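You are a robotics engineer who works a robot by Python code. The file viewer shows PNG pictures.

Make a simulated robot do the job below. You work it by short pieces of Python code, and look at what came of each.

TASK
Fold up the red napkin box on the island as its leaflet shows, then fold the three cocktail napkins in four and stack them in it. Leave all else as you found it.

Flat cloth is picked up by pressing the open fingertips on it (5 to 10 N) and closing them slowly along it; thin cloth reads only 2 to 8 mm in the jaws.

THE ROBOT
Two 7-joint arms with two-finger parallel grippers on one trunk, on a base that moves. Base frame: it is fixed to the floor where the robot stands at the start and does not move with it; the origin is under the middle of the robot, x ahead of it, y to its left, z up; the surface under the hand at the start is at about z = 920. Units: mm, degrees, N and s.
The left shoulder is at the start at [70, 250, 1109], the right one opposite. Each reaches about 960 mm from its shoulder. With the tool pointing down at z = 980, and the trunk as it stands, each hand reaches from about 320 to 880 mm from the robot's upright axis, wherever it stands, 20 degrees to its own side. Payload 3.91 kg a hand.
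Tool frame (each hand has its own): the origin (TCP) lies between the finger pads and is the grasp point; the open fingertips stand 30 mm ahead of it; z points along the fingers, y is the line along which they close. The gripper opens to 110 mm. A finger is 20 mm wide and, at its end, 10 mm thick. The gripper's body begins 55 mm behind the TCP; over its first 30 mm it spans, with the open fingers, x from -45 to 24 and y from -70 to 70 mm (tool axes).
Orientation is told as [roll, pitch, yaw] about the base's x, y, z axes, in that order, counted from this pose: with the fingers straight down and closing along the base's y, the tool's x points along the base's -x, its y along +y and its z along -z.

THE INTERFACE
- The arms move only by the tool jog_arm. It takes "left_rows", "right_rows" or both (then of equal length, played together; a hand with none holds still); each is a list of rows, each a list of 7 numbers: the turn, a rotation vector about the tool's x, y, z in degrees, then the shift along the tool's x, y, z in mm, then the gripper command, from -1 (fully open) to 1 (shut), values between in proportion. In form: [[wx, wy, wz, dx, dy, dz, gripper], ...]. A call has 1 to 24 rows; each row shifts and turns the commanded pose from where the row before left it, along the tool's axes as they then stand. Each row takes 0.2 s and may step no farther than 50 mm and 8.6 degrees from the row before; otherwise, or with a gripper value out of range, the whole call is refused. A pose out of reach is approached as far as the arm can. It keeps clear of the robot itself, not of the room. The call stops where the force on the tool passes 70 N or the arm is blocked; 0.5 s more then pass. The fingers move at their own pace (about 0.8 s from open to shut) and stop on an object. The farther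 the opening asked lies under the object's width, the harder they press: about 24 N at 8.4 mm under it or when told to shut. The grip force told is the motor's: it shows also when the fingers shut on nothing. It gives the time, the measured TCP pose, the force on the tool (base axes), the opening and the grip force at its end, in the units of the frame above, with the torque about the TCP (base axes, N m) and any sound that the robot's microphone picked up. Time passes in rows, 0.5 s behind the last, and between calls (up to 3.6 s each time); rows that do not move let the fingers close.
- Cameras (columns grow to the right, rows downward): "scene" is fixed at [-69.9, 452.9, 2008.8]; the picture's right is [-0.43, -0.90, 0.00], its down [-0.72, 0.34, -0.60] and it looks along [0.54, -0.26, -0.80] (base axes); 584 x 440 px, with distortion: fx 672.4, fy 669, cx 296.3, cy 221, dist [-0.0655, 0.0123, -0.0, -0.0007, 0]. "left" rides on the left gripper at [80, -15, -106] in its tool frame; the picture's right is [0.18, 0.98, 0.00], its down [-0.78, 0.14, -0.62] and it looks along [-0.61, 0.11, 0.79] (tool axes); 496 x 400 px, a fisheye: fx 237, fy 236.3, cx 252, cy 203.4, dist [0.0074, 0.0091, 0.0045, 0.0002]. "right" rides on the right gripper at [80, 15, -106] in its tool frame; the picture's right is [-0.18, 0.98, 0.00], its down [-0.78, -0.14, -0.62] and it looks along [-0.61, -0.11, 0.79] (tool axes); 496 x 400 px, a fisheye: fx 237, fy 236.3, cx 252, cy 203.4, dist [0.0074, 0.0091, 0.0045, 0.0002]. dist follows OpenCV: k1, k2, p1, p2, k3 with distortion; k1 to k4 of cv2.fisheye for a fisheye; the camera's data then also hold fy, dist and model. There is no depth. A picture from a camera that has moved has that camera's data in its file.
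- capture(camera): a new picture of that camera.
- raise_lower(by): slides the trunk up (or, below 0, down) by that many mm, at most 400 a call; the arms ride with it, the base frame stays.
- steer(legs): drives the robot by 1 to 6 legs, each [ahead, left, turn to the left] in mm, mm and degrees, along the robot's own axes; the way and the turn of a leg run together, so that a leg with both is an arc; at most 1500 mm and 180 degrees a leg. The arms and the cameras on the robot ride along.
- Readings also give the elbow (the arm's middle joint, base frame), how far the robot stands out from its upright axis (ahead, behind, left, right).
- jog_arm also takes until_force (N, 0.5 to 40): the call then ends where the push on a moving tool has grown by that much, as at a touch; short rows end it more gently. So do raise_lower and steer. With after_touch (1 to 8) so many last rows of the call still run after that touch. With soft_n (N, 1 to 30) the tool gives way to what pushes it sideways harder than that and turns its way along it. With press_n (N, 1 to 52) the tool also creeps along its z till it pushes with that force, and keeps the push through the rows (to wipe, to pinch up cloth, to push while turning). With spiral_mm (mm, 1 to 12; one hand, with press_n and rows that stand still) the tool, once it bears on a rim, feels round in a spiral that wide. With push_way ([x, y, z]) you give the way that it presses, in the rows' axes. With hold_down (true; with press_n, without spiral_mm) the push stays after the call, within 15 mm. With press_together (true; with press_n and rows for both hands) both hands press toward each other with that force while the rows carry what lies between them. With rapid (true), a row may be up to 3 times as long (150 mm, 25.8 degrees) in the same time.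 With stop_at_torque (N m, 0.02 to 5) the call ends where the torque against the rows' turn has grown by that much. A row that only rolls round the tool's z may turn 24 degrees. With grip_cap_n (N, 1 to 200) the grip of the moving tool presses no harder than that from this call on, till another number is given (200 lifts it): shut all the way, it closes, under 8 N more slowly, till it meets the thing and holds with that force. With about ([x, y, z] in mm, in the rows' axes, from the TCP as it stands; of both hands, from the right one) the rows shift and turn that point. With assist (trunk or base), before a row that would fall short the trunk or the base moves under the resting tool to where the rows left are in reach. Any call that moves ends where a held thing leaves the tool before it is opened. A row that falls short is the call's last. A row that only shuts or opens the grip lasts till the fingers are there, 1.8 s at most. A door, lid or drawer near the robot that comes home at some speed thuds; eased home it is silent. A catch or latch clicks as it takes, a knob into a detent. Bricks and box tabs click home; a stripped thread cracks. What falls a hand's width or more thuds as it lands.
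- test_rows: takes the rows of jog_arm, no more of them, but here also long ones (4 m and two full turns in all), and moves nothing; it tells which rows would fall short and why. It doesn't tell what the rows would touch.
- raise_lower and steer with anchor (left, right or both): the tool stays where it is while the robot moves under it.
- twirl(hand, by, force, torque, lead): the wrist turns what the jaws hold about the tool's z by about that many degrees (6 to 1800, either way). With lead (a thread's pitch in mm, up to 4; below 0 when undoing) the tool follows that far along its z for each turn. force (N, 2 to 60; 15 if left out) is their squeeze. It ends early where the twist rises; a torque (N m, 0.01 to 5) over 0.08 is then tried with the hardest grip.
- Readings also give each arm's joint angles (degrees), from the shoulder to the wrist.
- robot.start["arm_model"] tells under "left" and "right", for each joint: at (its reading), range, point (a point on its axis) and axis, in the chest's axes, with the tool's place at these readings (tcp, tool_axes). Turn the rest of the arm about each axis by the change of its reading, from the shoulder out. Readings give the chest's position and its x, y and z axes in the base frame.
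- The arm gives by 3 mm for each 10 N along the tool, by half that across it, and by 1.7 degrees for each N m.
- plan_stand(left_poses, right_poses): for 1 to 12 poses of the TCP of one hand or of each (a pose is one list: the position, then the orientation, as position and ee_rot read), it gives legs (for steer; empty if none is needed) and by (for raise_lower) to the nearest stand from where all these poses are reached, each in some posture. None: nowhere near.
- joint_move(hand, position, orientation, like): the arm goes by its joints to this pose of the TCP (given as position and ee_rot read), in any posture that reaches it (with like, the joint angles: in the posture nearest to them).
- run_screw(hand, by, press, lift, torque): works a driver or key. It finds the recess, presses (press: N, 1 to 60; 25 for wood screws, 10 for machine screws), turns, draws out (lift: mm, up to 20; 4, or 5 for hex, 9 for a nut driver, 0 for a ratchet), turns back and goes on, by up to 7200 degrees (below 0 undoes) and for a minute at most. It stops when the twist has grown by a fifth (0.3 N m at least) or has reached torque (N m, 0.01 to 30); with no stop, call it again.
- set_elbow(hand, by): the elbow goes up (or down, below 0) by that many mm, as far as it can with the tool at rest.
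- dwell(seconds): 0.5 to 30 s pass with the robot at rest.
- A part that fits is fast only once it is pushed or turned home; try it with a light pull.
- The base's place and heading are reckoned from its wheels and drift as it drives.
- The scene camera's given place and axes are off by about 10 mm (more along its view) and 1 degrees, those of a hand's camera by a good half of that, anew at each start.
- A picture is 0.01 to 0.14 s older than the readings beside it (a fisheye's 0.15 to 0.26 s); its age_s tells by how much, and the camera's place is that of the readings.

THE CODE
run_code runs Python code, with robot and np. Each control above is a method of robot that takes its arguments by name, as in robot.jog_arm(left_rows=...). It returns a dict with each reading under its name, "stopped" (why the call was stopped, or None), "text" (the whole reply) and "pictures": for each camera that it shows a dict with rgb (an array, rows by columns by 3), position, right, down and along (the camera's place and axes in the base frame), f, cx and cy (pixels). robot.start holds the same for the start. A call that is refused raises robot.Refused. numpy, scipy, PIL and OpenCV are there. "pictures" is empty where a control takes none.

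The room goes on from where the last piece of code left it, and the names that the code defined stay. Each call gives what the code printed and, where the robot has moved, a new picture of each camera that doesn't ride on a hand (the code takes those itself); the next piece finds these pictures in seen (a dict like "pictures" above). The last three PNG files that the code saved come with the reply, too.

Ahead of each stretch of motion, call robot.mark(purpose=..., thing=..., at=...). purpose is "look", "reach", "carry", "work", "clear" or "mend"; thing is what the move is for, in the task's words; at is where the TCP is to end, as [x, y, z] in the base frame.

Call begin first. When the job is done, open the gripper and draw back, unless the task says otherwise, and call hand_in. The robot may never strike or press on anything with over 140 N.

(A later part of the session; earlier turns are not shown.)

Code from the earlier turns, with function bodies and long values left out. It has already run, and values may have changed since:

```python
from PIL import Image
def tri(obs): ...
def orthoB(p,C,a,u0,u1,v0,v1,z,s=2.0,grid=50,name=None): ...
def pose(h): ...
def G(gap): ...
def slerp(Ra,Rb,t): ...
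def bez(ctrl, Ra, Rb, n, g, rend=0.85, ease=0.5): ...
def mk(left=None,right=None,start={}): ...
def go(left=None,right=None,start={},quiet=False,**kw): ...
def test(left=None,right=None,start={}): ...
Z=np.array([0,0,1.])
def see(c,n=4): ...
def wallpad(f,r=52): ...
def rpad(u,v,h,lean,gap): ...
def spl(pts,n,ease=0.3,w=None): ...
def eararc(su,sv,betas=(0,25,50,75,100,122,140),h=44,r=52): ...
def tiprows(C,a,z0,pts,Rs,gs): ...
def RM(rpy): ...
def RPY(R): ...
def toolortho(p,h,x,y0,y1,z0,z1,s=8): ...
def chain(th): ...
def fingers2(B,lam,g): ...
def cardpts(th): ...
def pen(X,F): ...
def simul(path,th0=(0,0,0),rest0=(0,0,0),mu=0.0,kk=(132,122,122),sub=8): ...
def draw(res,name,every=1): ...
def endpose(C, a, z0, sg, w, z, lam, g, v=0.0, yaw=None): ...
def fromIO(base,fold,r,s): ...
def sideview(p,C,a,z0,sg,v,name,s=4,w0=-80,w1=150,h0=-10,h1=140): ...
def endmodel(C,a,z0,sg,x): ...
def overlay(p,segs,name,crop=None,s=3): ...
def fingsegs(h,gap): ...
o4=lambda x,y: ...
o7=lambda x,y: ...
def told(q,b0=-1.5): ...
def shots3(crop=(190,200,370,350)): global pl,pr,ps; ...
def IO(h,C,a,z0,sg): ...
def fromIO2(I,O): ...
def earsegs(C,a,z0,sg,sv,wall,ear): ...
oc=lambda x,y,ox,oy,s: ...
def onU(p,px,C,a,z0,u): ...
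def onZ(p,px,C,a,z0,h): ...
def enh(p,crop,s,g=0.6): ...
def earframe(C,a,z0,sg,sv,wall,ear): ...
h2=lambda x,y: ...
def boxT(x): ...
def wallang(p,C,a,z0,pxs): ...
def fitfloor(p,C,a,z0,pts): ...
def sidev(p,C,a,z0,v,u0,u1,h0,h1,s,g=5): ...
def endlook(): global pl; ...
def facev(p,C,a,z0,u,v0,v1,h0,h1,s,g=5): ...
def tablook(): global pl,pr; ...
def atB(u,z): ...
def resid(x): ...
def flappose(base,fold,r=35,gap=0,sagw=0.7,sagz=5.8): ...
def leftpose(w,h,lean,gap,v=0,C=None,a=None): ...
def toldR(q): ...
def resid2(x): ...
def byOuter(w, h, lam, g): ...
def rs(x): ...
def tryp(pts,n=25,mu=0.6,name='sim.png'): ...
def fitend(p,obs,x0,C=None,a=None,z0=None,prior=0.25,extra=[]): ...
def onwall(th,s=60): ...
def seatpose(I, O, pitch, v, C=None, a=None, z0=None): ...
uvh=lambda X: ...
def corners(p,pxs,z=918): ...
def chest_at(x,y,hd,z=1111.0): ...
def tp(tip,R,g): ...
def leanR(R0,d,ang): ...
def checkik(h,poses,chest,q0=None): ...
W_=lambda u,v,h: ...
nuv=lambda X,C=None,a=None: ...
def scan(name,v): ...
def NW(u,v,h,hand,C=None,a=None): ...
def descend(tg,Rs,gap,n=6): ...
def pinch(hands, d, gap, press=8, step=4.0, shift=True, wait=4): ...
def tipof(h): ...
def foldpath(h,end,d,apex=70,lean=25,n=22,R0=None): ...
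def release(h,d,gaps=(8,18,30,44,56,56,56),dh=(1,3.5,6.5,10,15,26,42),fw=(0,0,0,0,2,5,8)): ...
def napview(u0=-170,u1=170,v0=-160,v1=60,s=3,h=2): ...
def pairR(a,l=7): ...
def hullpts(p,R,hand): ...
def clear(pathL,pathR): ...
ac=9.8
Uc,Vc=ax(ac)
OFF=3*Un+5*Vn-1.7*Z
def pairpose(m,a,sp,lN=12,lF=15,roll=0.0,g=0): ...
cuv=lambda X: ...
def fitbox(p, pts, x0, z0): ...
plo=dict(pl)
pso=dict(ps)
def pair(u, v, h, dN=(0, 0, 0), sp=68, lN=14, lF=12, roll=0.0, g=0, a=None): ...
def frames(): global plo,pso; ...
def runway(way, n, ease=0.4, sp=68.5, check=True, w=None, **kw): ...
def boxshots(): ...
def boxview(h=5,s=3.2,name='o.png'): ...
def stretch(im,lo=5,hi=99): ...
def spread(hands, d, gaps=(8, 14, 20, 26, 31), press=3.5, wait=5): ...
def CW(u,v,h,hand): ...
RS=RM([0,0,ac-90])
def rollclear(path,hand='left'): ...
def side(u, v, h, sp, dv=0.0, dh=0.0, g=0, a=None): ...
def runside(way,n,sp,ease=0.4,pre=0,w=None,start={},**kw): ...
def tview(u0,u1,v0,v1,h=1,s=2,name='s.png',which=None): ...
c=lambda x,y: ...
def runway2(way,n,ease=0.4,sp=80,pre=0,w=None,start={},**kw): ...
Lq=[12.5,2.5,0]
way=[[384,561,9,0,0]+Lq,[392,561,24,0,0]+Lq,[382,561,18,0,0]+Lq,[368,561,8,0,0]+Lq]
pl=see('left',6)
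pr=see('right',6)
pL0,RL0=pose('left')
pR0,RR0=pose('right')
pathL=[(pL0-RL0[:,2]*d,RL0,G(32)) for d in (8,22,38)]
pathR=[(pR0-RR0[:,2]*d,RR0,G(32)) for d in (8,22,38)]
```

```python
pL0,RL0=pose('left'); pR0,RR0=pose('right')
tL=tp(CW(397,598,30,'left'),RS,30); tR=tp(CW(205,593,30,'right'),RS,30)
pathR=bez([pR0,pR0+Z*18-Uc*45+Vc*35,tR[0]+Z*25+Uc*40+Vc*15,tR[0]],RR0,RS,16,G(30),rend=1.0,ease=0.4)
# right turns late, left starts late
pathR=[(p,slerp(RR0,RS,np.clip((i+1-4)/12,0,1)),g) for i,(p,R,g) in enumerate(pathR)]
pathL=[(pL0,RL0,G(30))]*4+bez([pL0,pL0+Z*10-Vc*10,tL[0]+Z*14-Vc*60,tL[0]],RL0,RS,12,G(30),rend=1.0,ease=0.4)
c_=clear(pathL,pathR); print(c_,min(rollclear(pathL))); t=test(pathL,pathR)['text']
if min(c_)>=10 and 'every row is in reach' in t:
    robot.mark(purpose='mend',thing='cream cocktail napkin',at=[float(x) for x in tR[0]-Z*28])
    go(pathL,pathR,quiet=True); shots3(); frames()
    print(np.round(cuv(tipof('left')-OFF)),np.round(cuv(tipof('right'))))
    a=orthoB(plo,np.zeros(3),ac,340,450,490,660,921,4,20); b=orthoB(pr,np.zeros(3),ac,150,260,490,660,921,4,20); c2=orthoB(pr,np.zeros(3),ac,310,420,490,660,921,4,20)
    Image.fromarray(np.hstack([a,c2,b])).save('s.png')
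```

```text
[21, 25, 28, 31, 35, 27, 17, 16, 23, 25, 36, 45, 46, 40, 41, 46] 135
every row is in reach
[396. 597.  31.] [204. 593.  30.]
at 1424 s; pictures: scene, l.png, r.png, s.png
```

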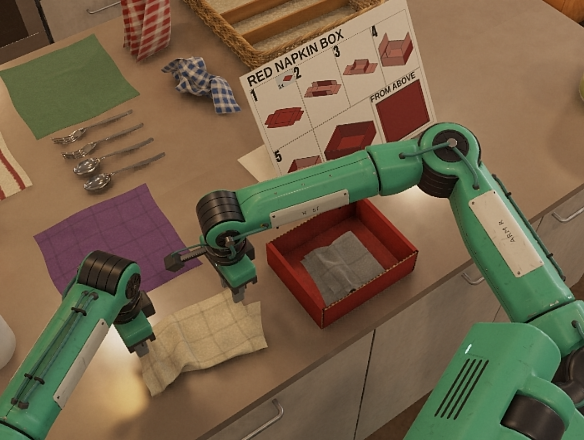

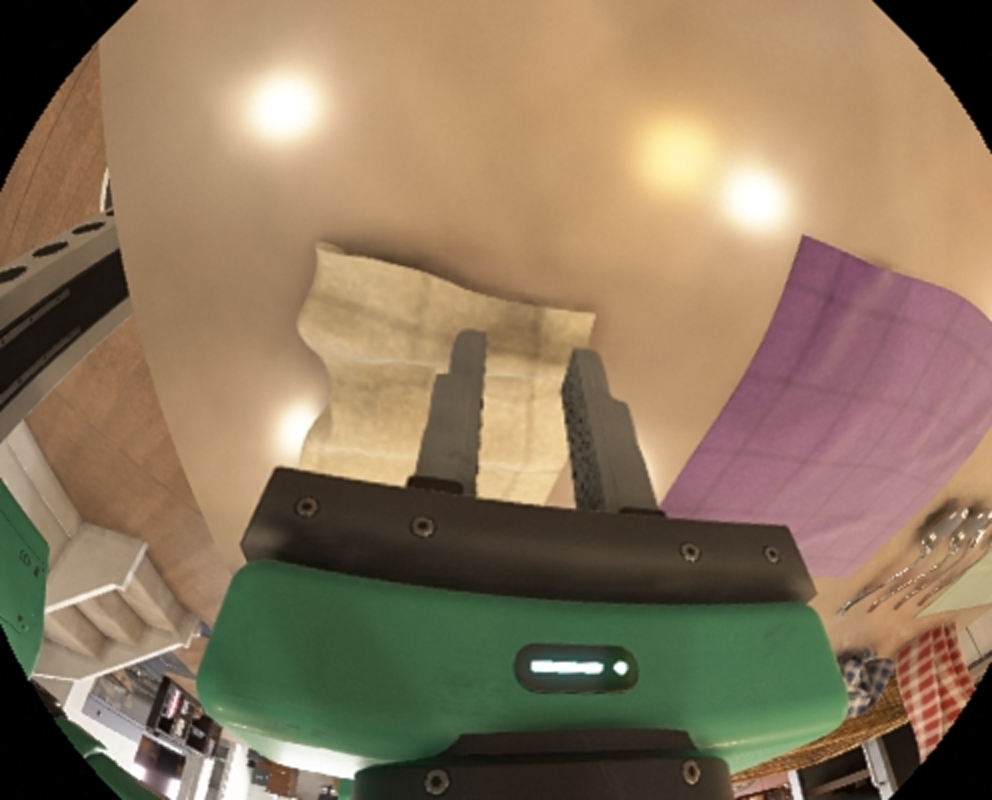

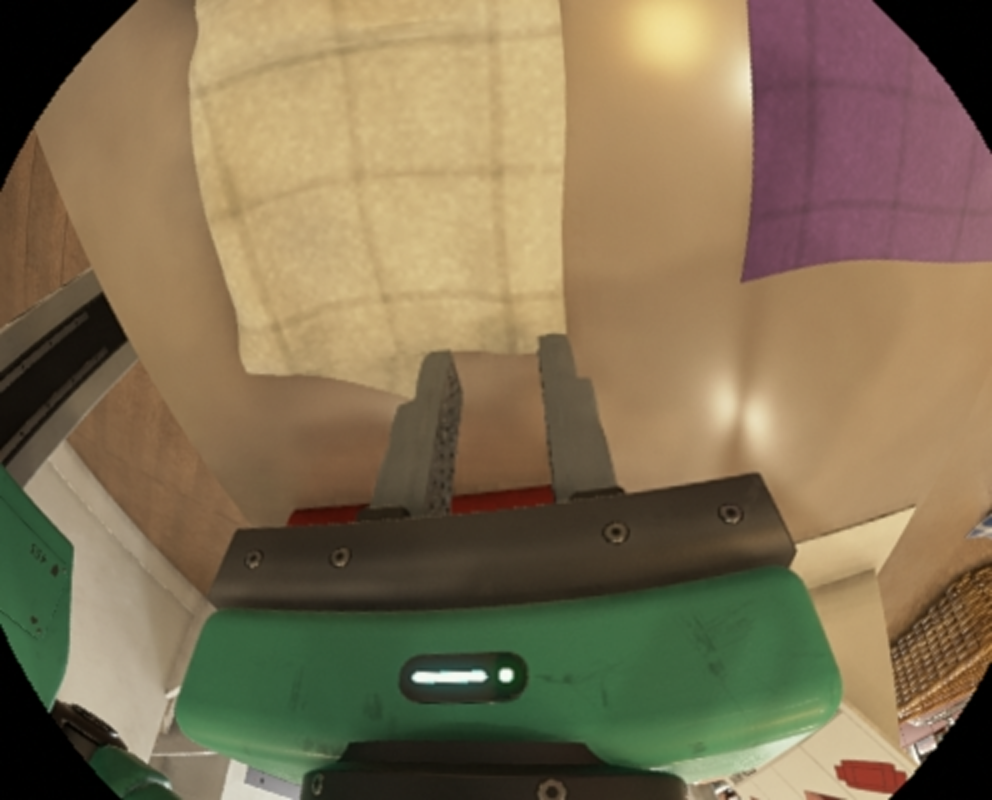

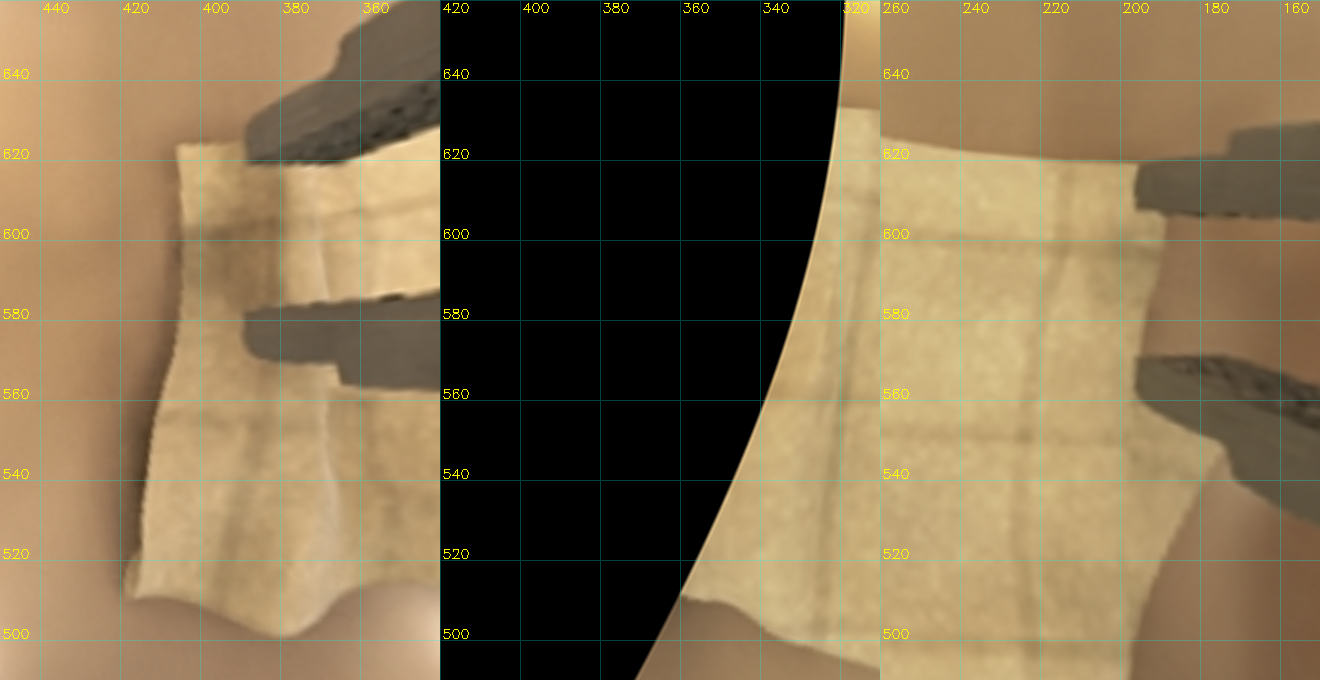

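```python
descend({'left':CW(398,599,4,'left'),'right':CW(202,594,3,'right')},{'left':RS,'right':RS},30,n=4)
r=pinch(['left','right'],-Vc,30,press=10)
shots3(); frames()
print(np.round(cuv(tipof('left')-OFF),1),np.round(cuv(tipof('right')),1))
```

```text
t 1428.6 stopped: None
  left p [514.9, 495.0, 949.2] rpy [0.5, 0.0, -80.0] F [3.2, 0.4, 9.6] M [-0.11, 0.11, 0.02] gap 1.9 gf 24.6 
     q [100.0, 46.0, -98.8, 103.1, 95.8, -86.6, -33.7] elb [240.0, 747.1, 1159.1]
  right p [538.5, 297.5, 950.8] rpy [0.3, 0.3, -80.1] F [2.8, 0.4, 10.2] M [0.06, 0.08, -0.03] gap 1.9 gf 24.5 
     q [102.3, 13.1, -101.2, 90.3, -78.3, 81.3, -14.6] elb [483.9, -69.0, 1192.0]
   left joints allow a turn about the tool's z of: [130.0, -200.0] | right joints allow a turn about the tool's z of: [210.0, -150.0] | stops so far: 4, the hardest at 116 N
[397.3 586.8   1.9] [201.7 581.4   1.8]
at 1429 s; pictures: scene, l.png, r.png, s.png
```

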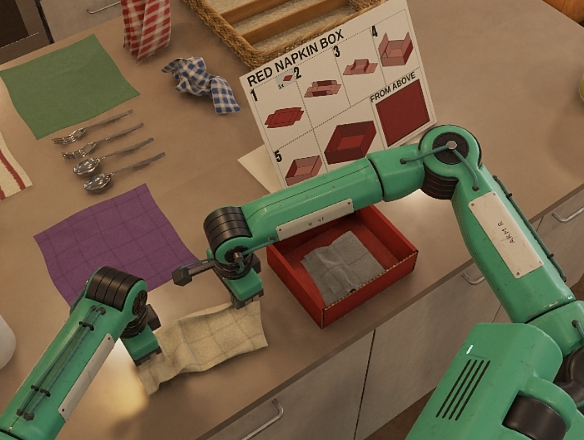

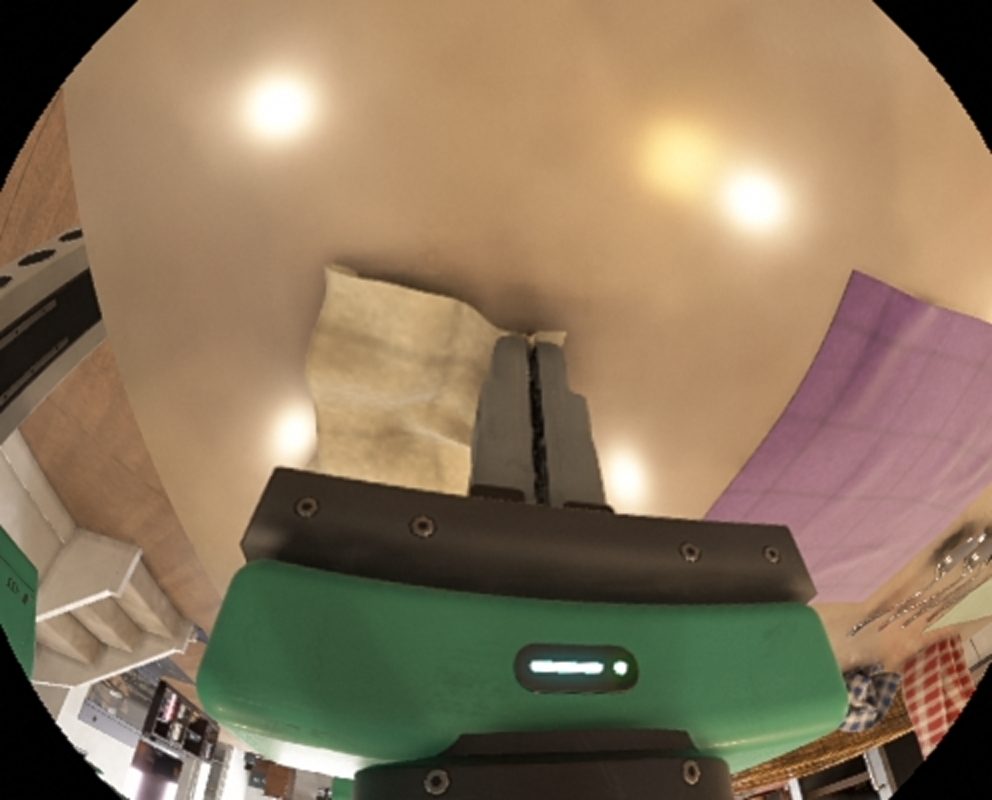

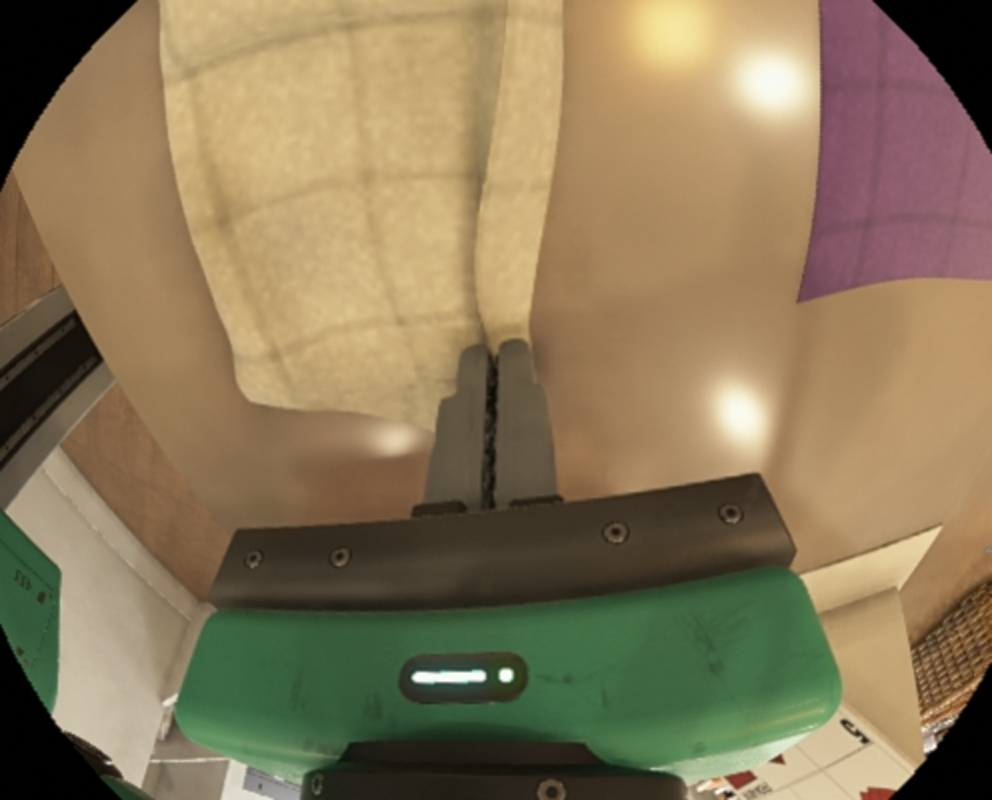

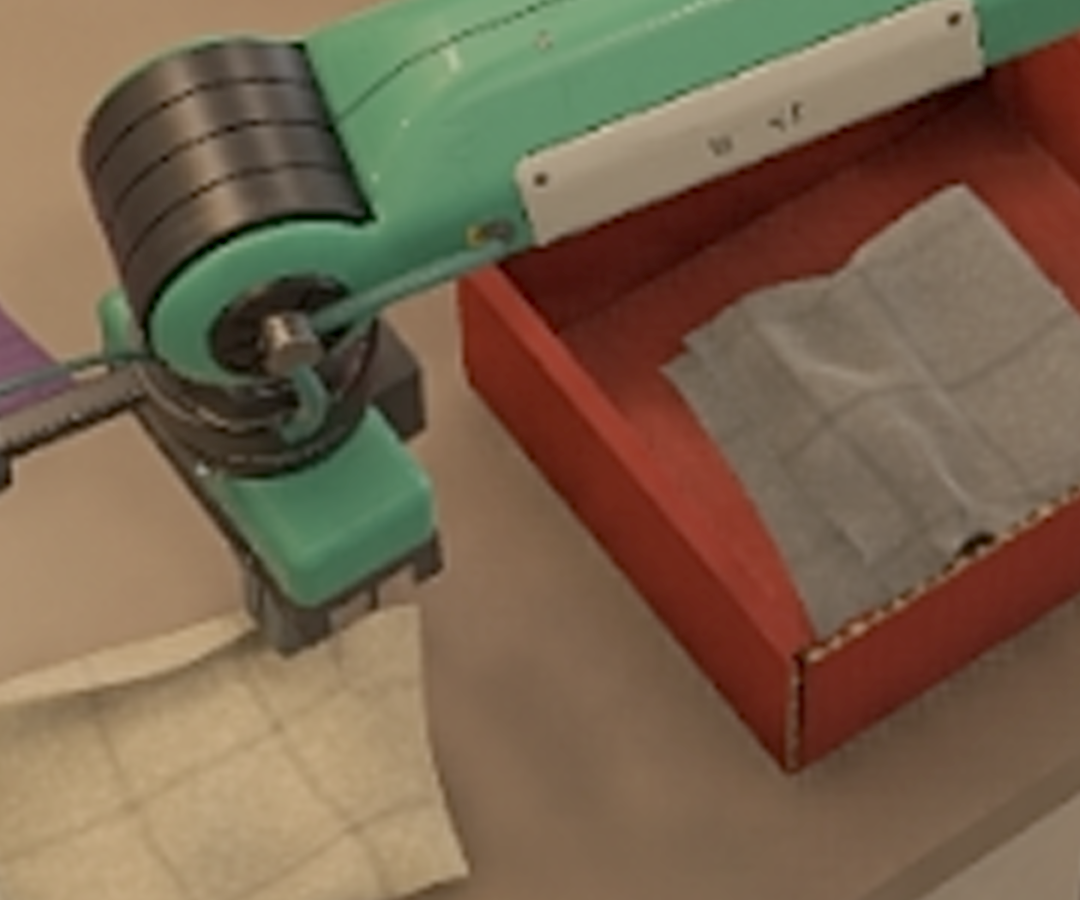

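```python
def runside2(way,n,ease=0.4,pre=0,w=None,start={},**kw):
    # rows: u,v,h,dv,dh,spacing
    pp=spl(way,n,ease,w); prs=[side(q[0],q[1],q[2],q[5],q[3],q[4]) for q in pp]
    pL_=[a for a,b in prs]; pR_=[b for a,b in prs]
    if pre:
        pL_=[(*start.get('left',pose('left')),1.0)]*pre+pL_; pR_=[(*start.get('right',pose('right')),1.0)]*pre+pR_
    c=clear(pL_,pR_); rc=rollclear(pL_); t=robot.test_rows(**mk(pL_,pR_,start))['text']
    if min(c)<10 or min(rc)<12 or 'every row is in reach' not in t: print(c,rc,t); return None
    r=go(left=pL_,right=pR_,start=start,**kw); print('tips',np.round(cuv(tipof('left')-OFF)),np.round(cuv(tipof('right'))),'gaps',r['left_finger_gap'],r['right_finger_gap'],r['stopped']); return r
way=[[299.5,584,2,5,0,196],[299.5,578,60,2,0,212],[299,590,150,0,0,222],[298,628,236,0,0,225]]
robot.mark(purpose='mend',thing='cream cocktail napkin',at=[float(x) for x in CW(186,628,266,'right')])
r=runside2(way,18,ease=0.7)
shots3((130,150,350,360)); frames()
```

```text
t 1432.7 stopped: None
  left p [554.6, 514.7, 1178.9] rpy [-0.4, 0.2, -80.5] F [0.6, -0.8, -0.6] M [0.0, 0.05, 0.0] gap 1.9 gf 24.1 
     q [118.6, 37.6, -95.4, 81.2, 110.7, -105.6, -45.3] elb [249.9, 702.0, 1268.0]
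  right p [585.8, 291.4, 1180.4] rpy [0.0, -0.2, -80.1] F [0.2, 0.5, -0.1] M [0.06, 0.05, -0.02] gap 1.9 gf 24.3 
     q [116.8, 9.2, -91.9, 68.8, -66.2, 101.6, -28.2] elb [450.0, -47.1, 1290.9]
   left joints allow a turn about the tool's z of: [130.0, -230.0] | right joints allow a turn about the tool's z of: [220.0, -140.0] | stops so far: 4, the hardest at 116 N
tips [410. 629. 232.] [187. 627. 231.] gaps 1.9 1.9 None
at 1433 s; pictures: scene, l.png, r.png, s.png
```

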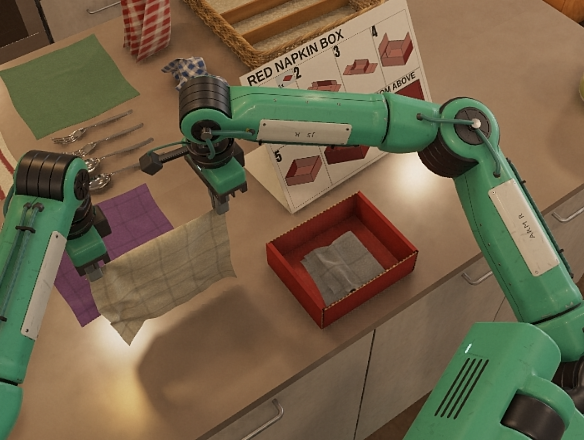

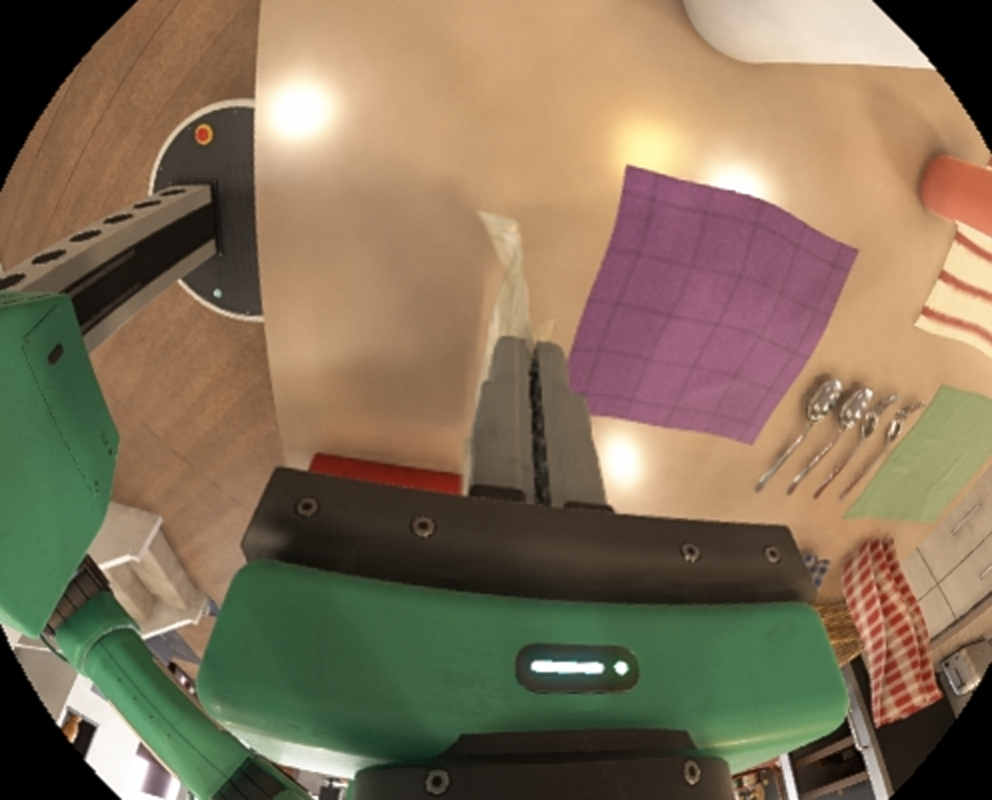

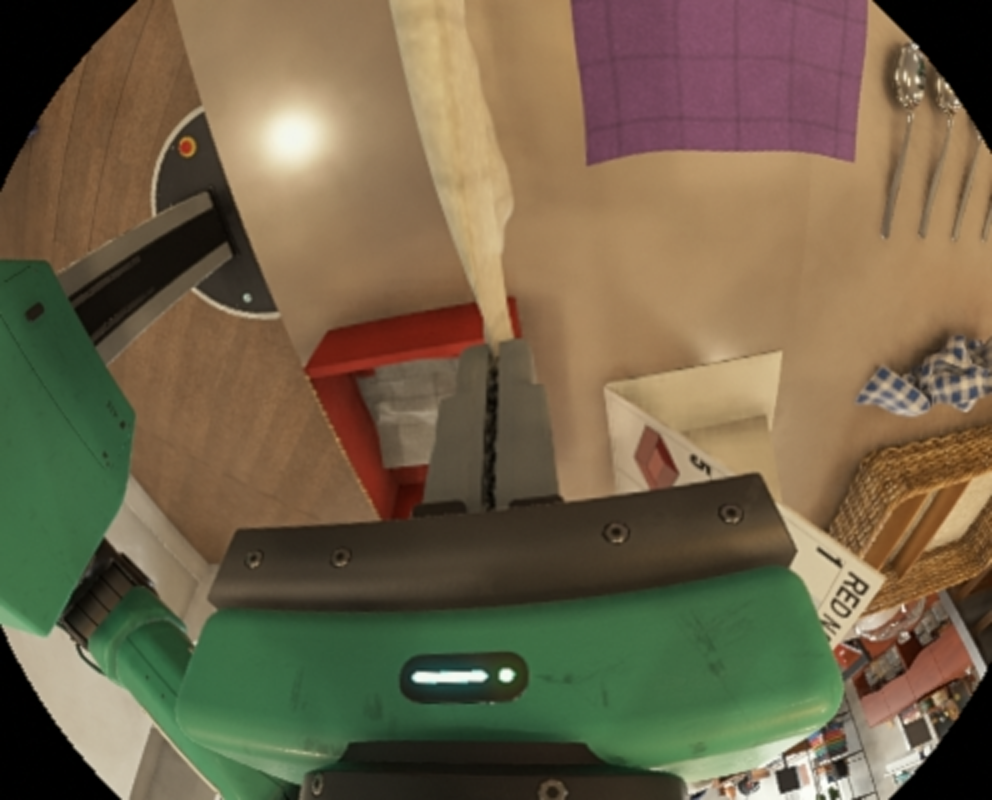

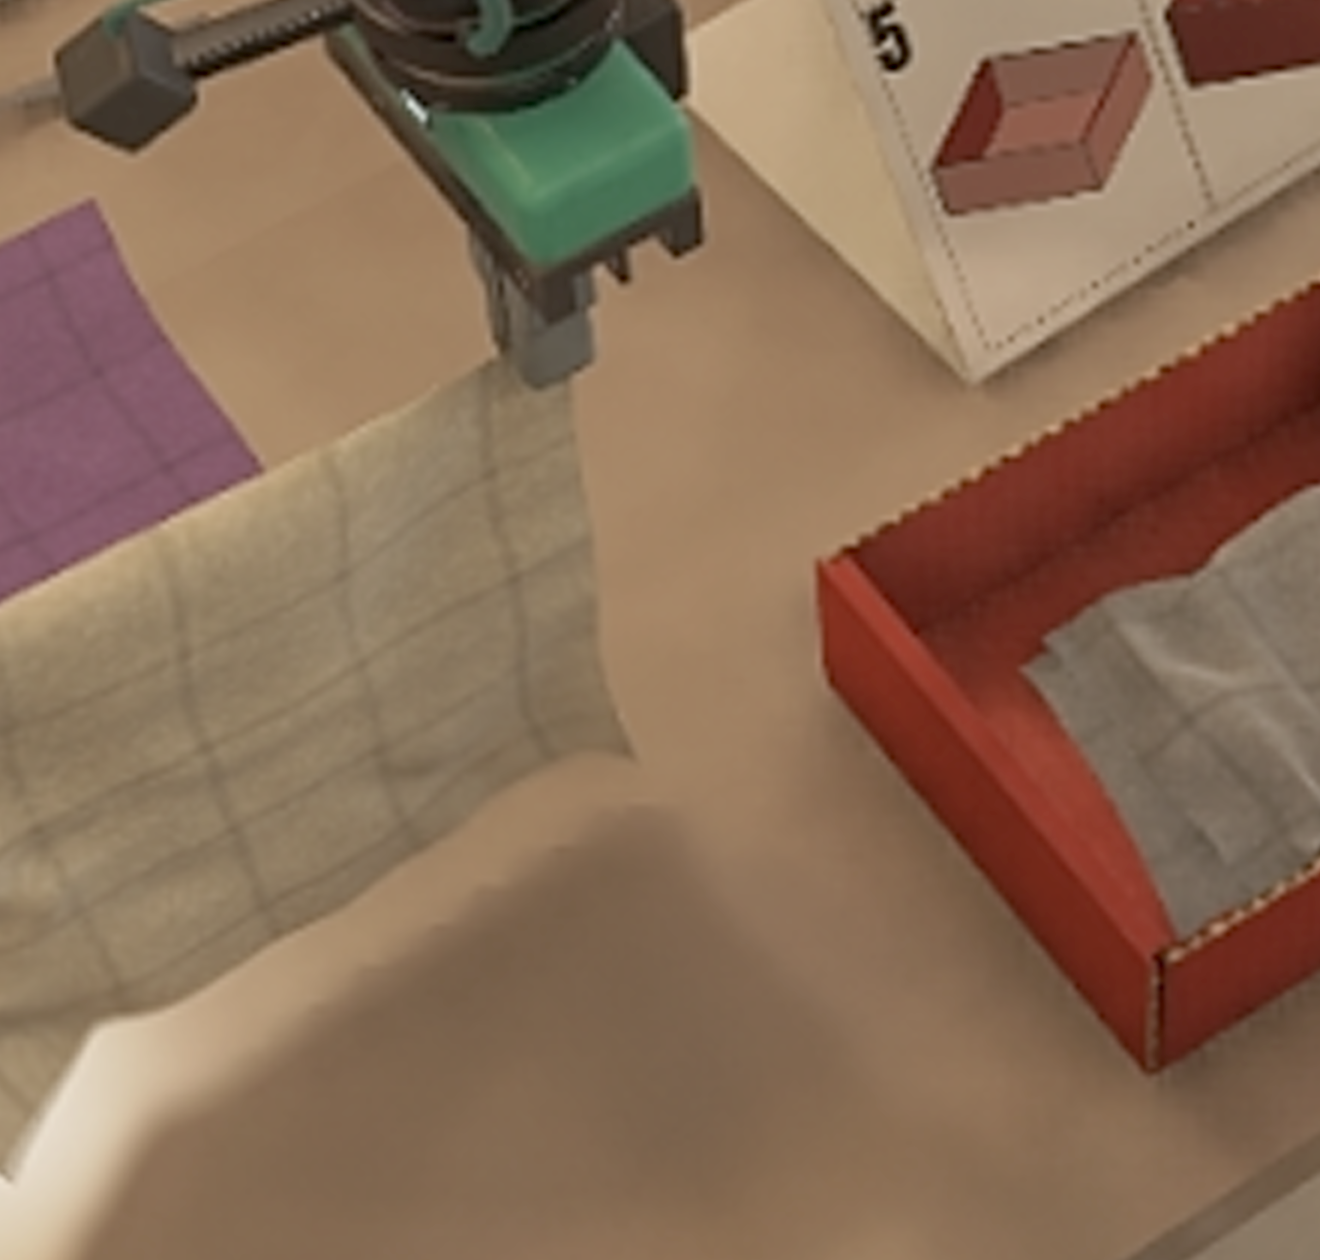

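```python
pl=see('left',8);ps=see('scene',10);frames()
Image.fromarray(enh(pl,(215,85,295,185),10,1.3)).save('l.png'); Image.fromarray(enh(ps,(80,240,180,360),9,1.0)).save('s.png')
print(np.round(cuv(tri([(plo,[h2(478,212)]),(pso,[(130.8,345.5)])]))))
print(np.round(cuv(tri([(pr,[h2(478,290)]),(pso,[oc(636,765,130,150,6)])]))))
```

```text
[404. 599.  27.]
[168. 600.  66.]
at 1435 s; pictures: l.png, s.png
```

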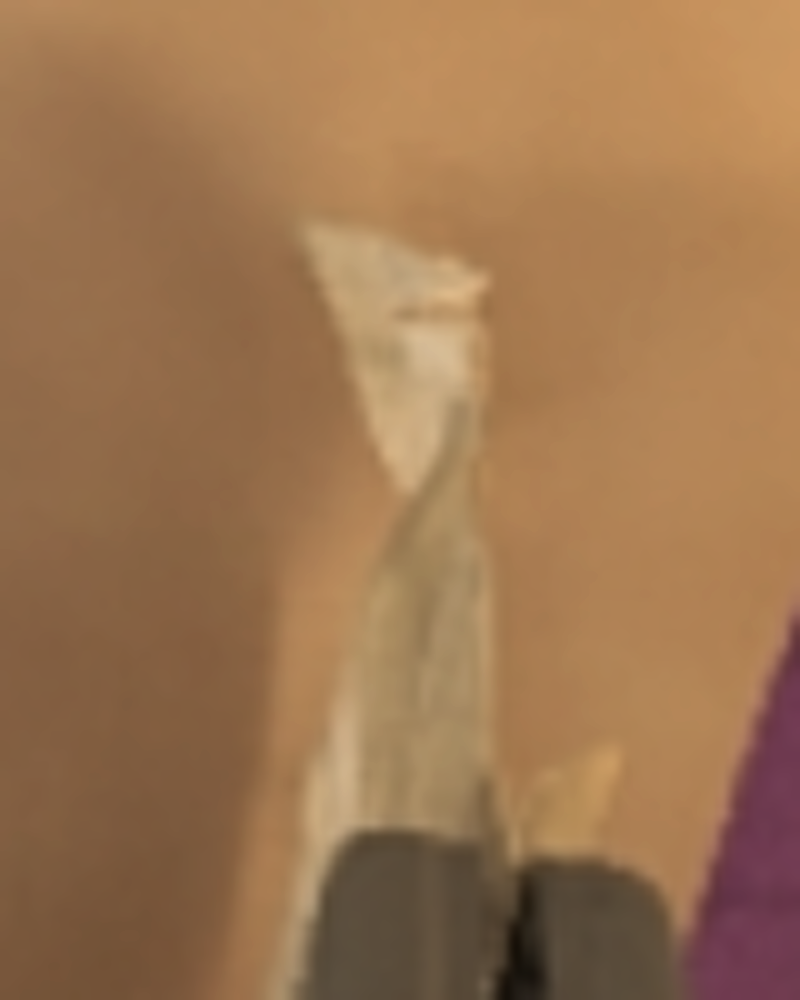

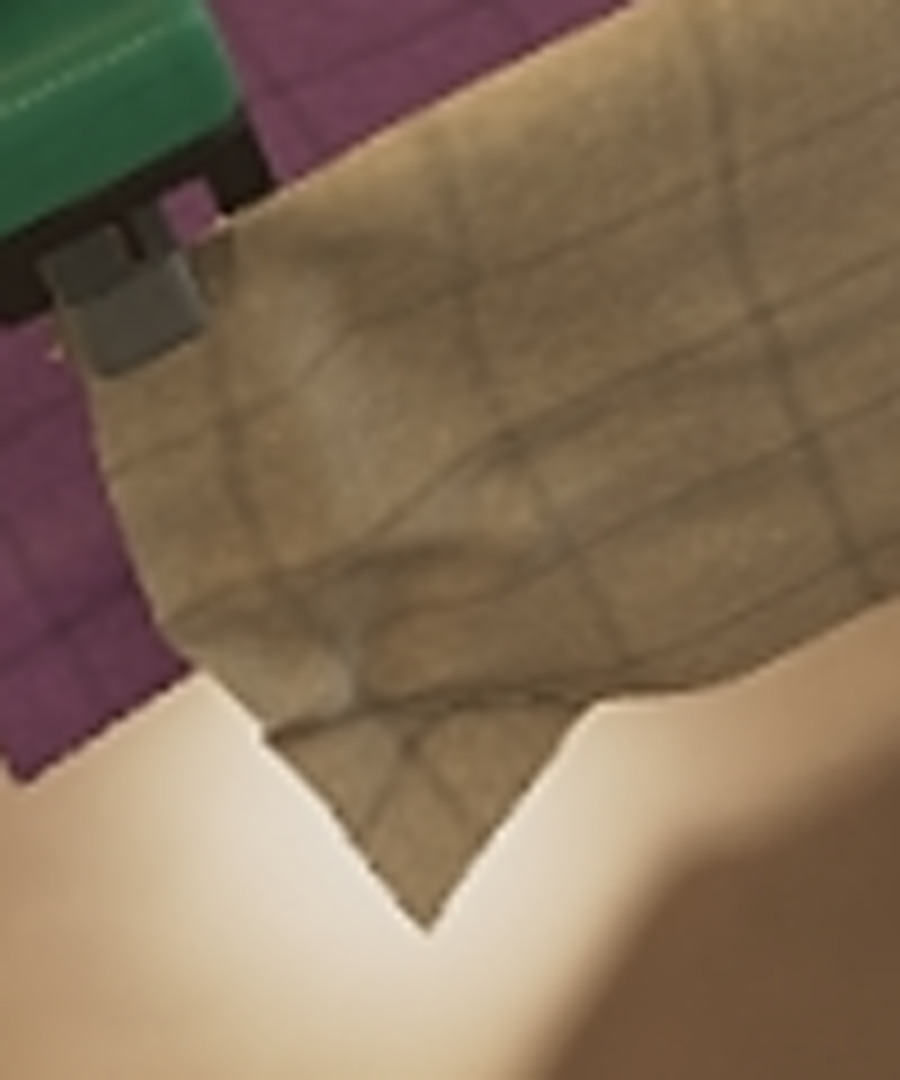

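```python
way=[[298,628,232,0,0,225],[298,660,229,0,0,226],[298,672,212,0,0,227],[298,640,198,0,0,227],[298,585,188,0,0,227]]
robot.mark(purpose='work',thing='cream cocktail napkin',at=[float(x) for x in CW(185,585,218,'right')])
r=runside2(way,18,ease=0.5)
shots3(); frames(); Image.fromarray(enh(ps,(90,220,290,390),6,1.0)).save('s.png')
```

```text
t 1439.2 stopped: None
  left p [510.9, 508.9, 1134.4] rpy [0.0, -0.2, -80.1] F [1.6, -2.5, -0.6] M [-0.08, 0.14, 0.0] gap 1.9 gf 23.5 
     q [117.0, 44.0, -95.7, 94.6, 110.4, -101.2, -38.4] elb [224.0, 732.8, 1246.9]
  right p [545.4, 282.2, 1137.3] rpy [0.1, -0.2, -80.0] F [0.0, 2.6, 0.3] M [0.09, 0.07, -0.02] gap 1.9 gf 23.9 
     q [115.1, 13.5, -92.4, 82.2, -66.6, 96.7, -20.4] elb [456.1, -77.0, 1278.1]
   left joints allow a turn about the tool's z of: [130.0, -230.0] | right joints allow a turn about the tool's z of: [220.0, -150.0] | stops so far: 4, the hardest at 116 N
tips [412. 585. 187.] [185. 586. 188.] gaps 1.9 1.9 None
at 1439 s; pictures: scene, l.png, r.png, s.png
```

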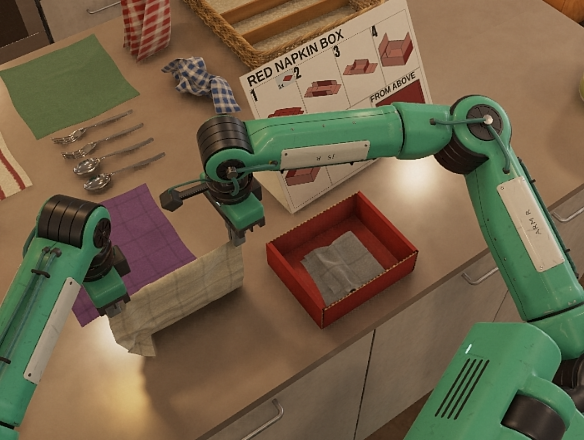

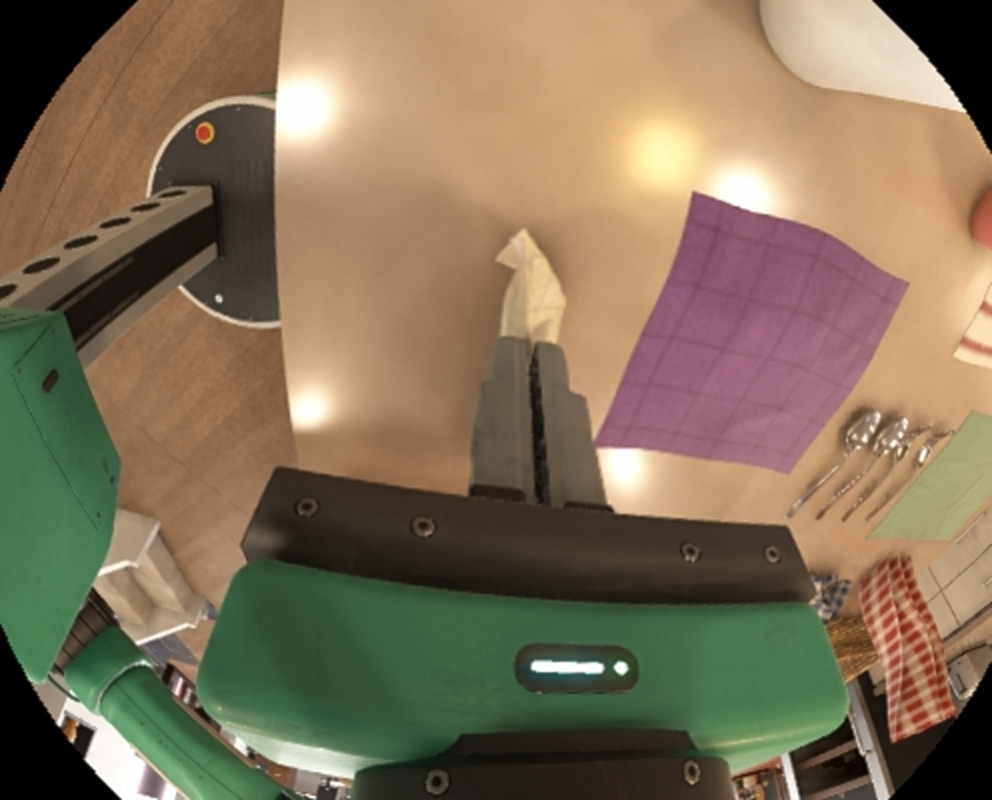

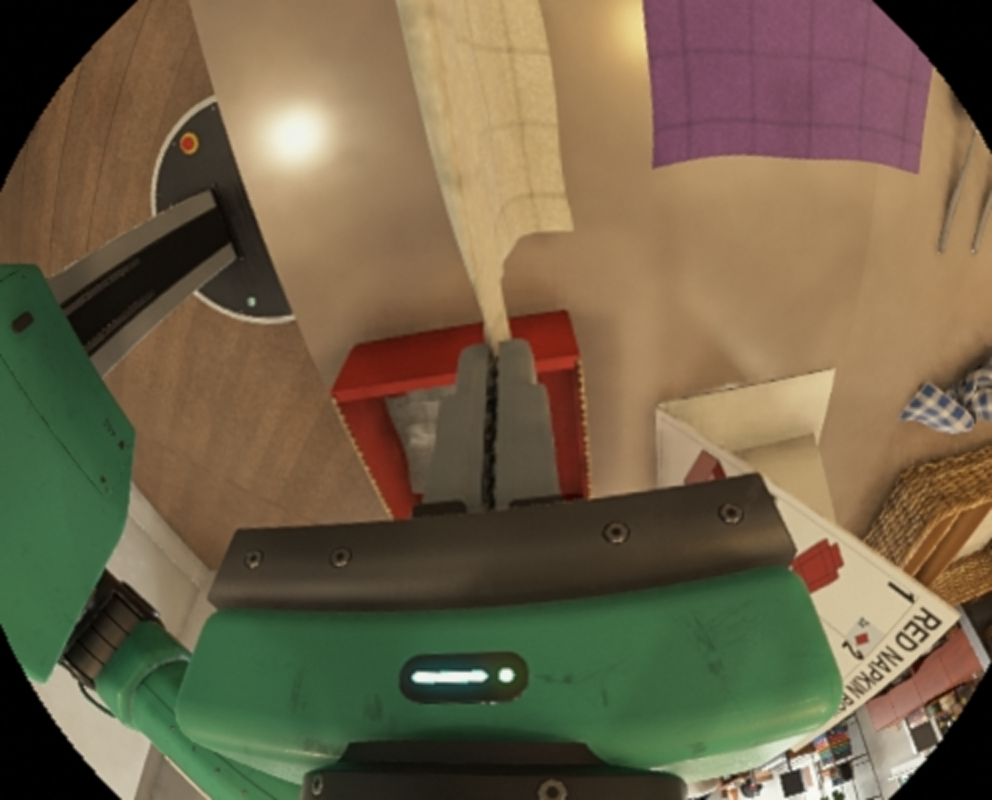

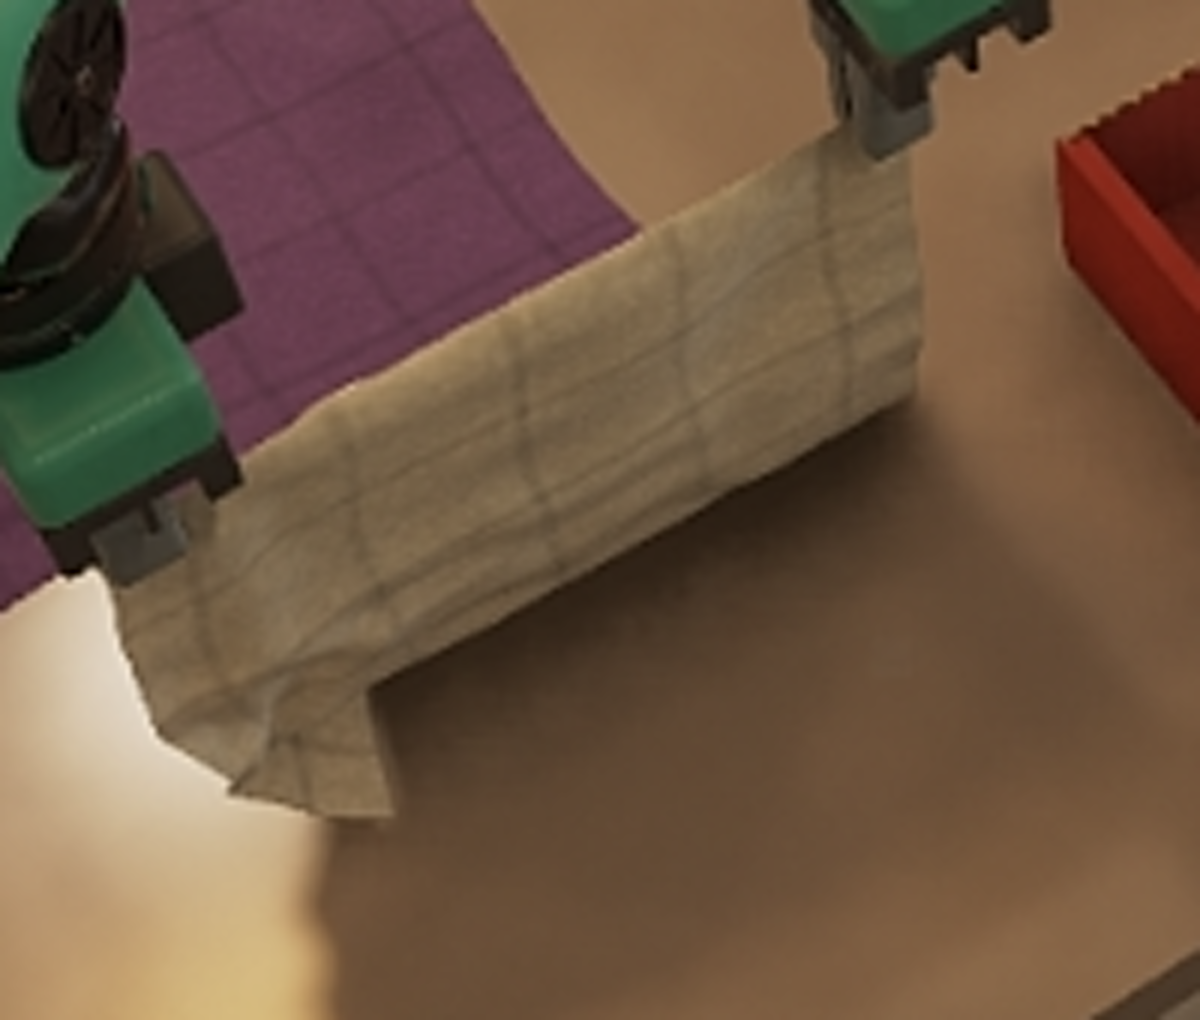

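```python
robot.mark(purpose='mend',thing='cream cocktail napkin',at=[float(x) for x in CW(186,645,34,'right')])
way=[[298,585,188,0,0,226],[298,560,218,0,0,224],[298,495,232,0,0,224],[298,436,226,0,0,224]]
r=runside2(way,14,ease=0.8,quiet=True)
if r and not r['stopped']:
    way=[[298,436,226,0,0,224],[298,446,200,0,0,224],[298,497,152,0,0,224],[298,575,88,0,0,224],[298,632,36,0,0,224],[298,647,16,0,0,224],[298,644,5,0,0,224]]
    r=runside2(way,24,ease=0.5)
    shots3(); frames(); tview(150,450,400,710,h=2,s=1.8,name='s.png')
```

```text
tips [410. 436. 226.] [186. 436. 226.] gaps 1.9 1.9 None
t 1447.9 stopped: None
  left p [568.9, 517.1, 951.9] rpy [-0.2, 0.1, -80.1] F [1.2, -1.5, -0.3] M [0.02, 0.13, 0.0] gap 1.9 gf 24.5 
     q [101.8, 41.6, -102.3, 91.1, 98.6, -85.5, -42.0] elb [262.1, 727.0, 1171.1]
  right p [602.9, 292.9, 953.4] rpy [-0.1, 0.0, -80.0] F [-0.4, 1.4, 0.4] M [0.02, -0.01, -0.03] gap 1.9 gf 24.0 
     q [100.7, 11.9, -100.6, 78.8, -78.2, 83.8, -24.6] elb [486.1, -60.1, 1180.8]
   left joints allow a turn about the tool's z of: [130.0, -220.0] | right joints allow a turn about the tool's z of: [220.0, -140.0] | stops so far: 4, the hardest at 116 N
tips [410. 643.   5.] [186. 644.   4.] gaps 1.9 1.9 None
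at 1448 s; pictures: scene, l.png, r.png, s.png
```

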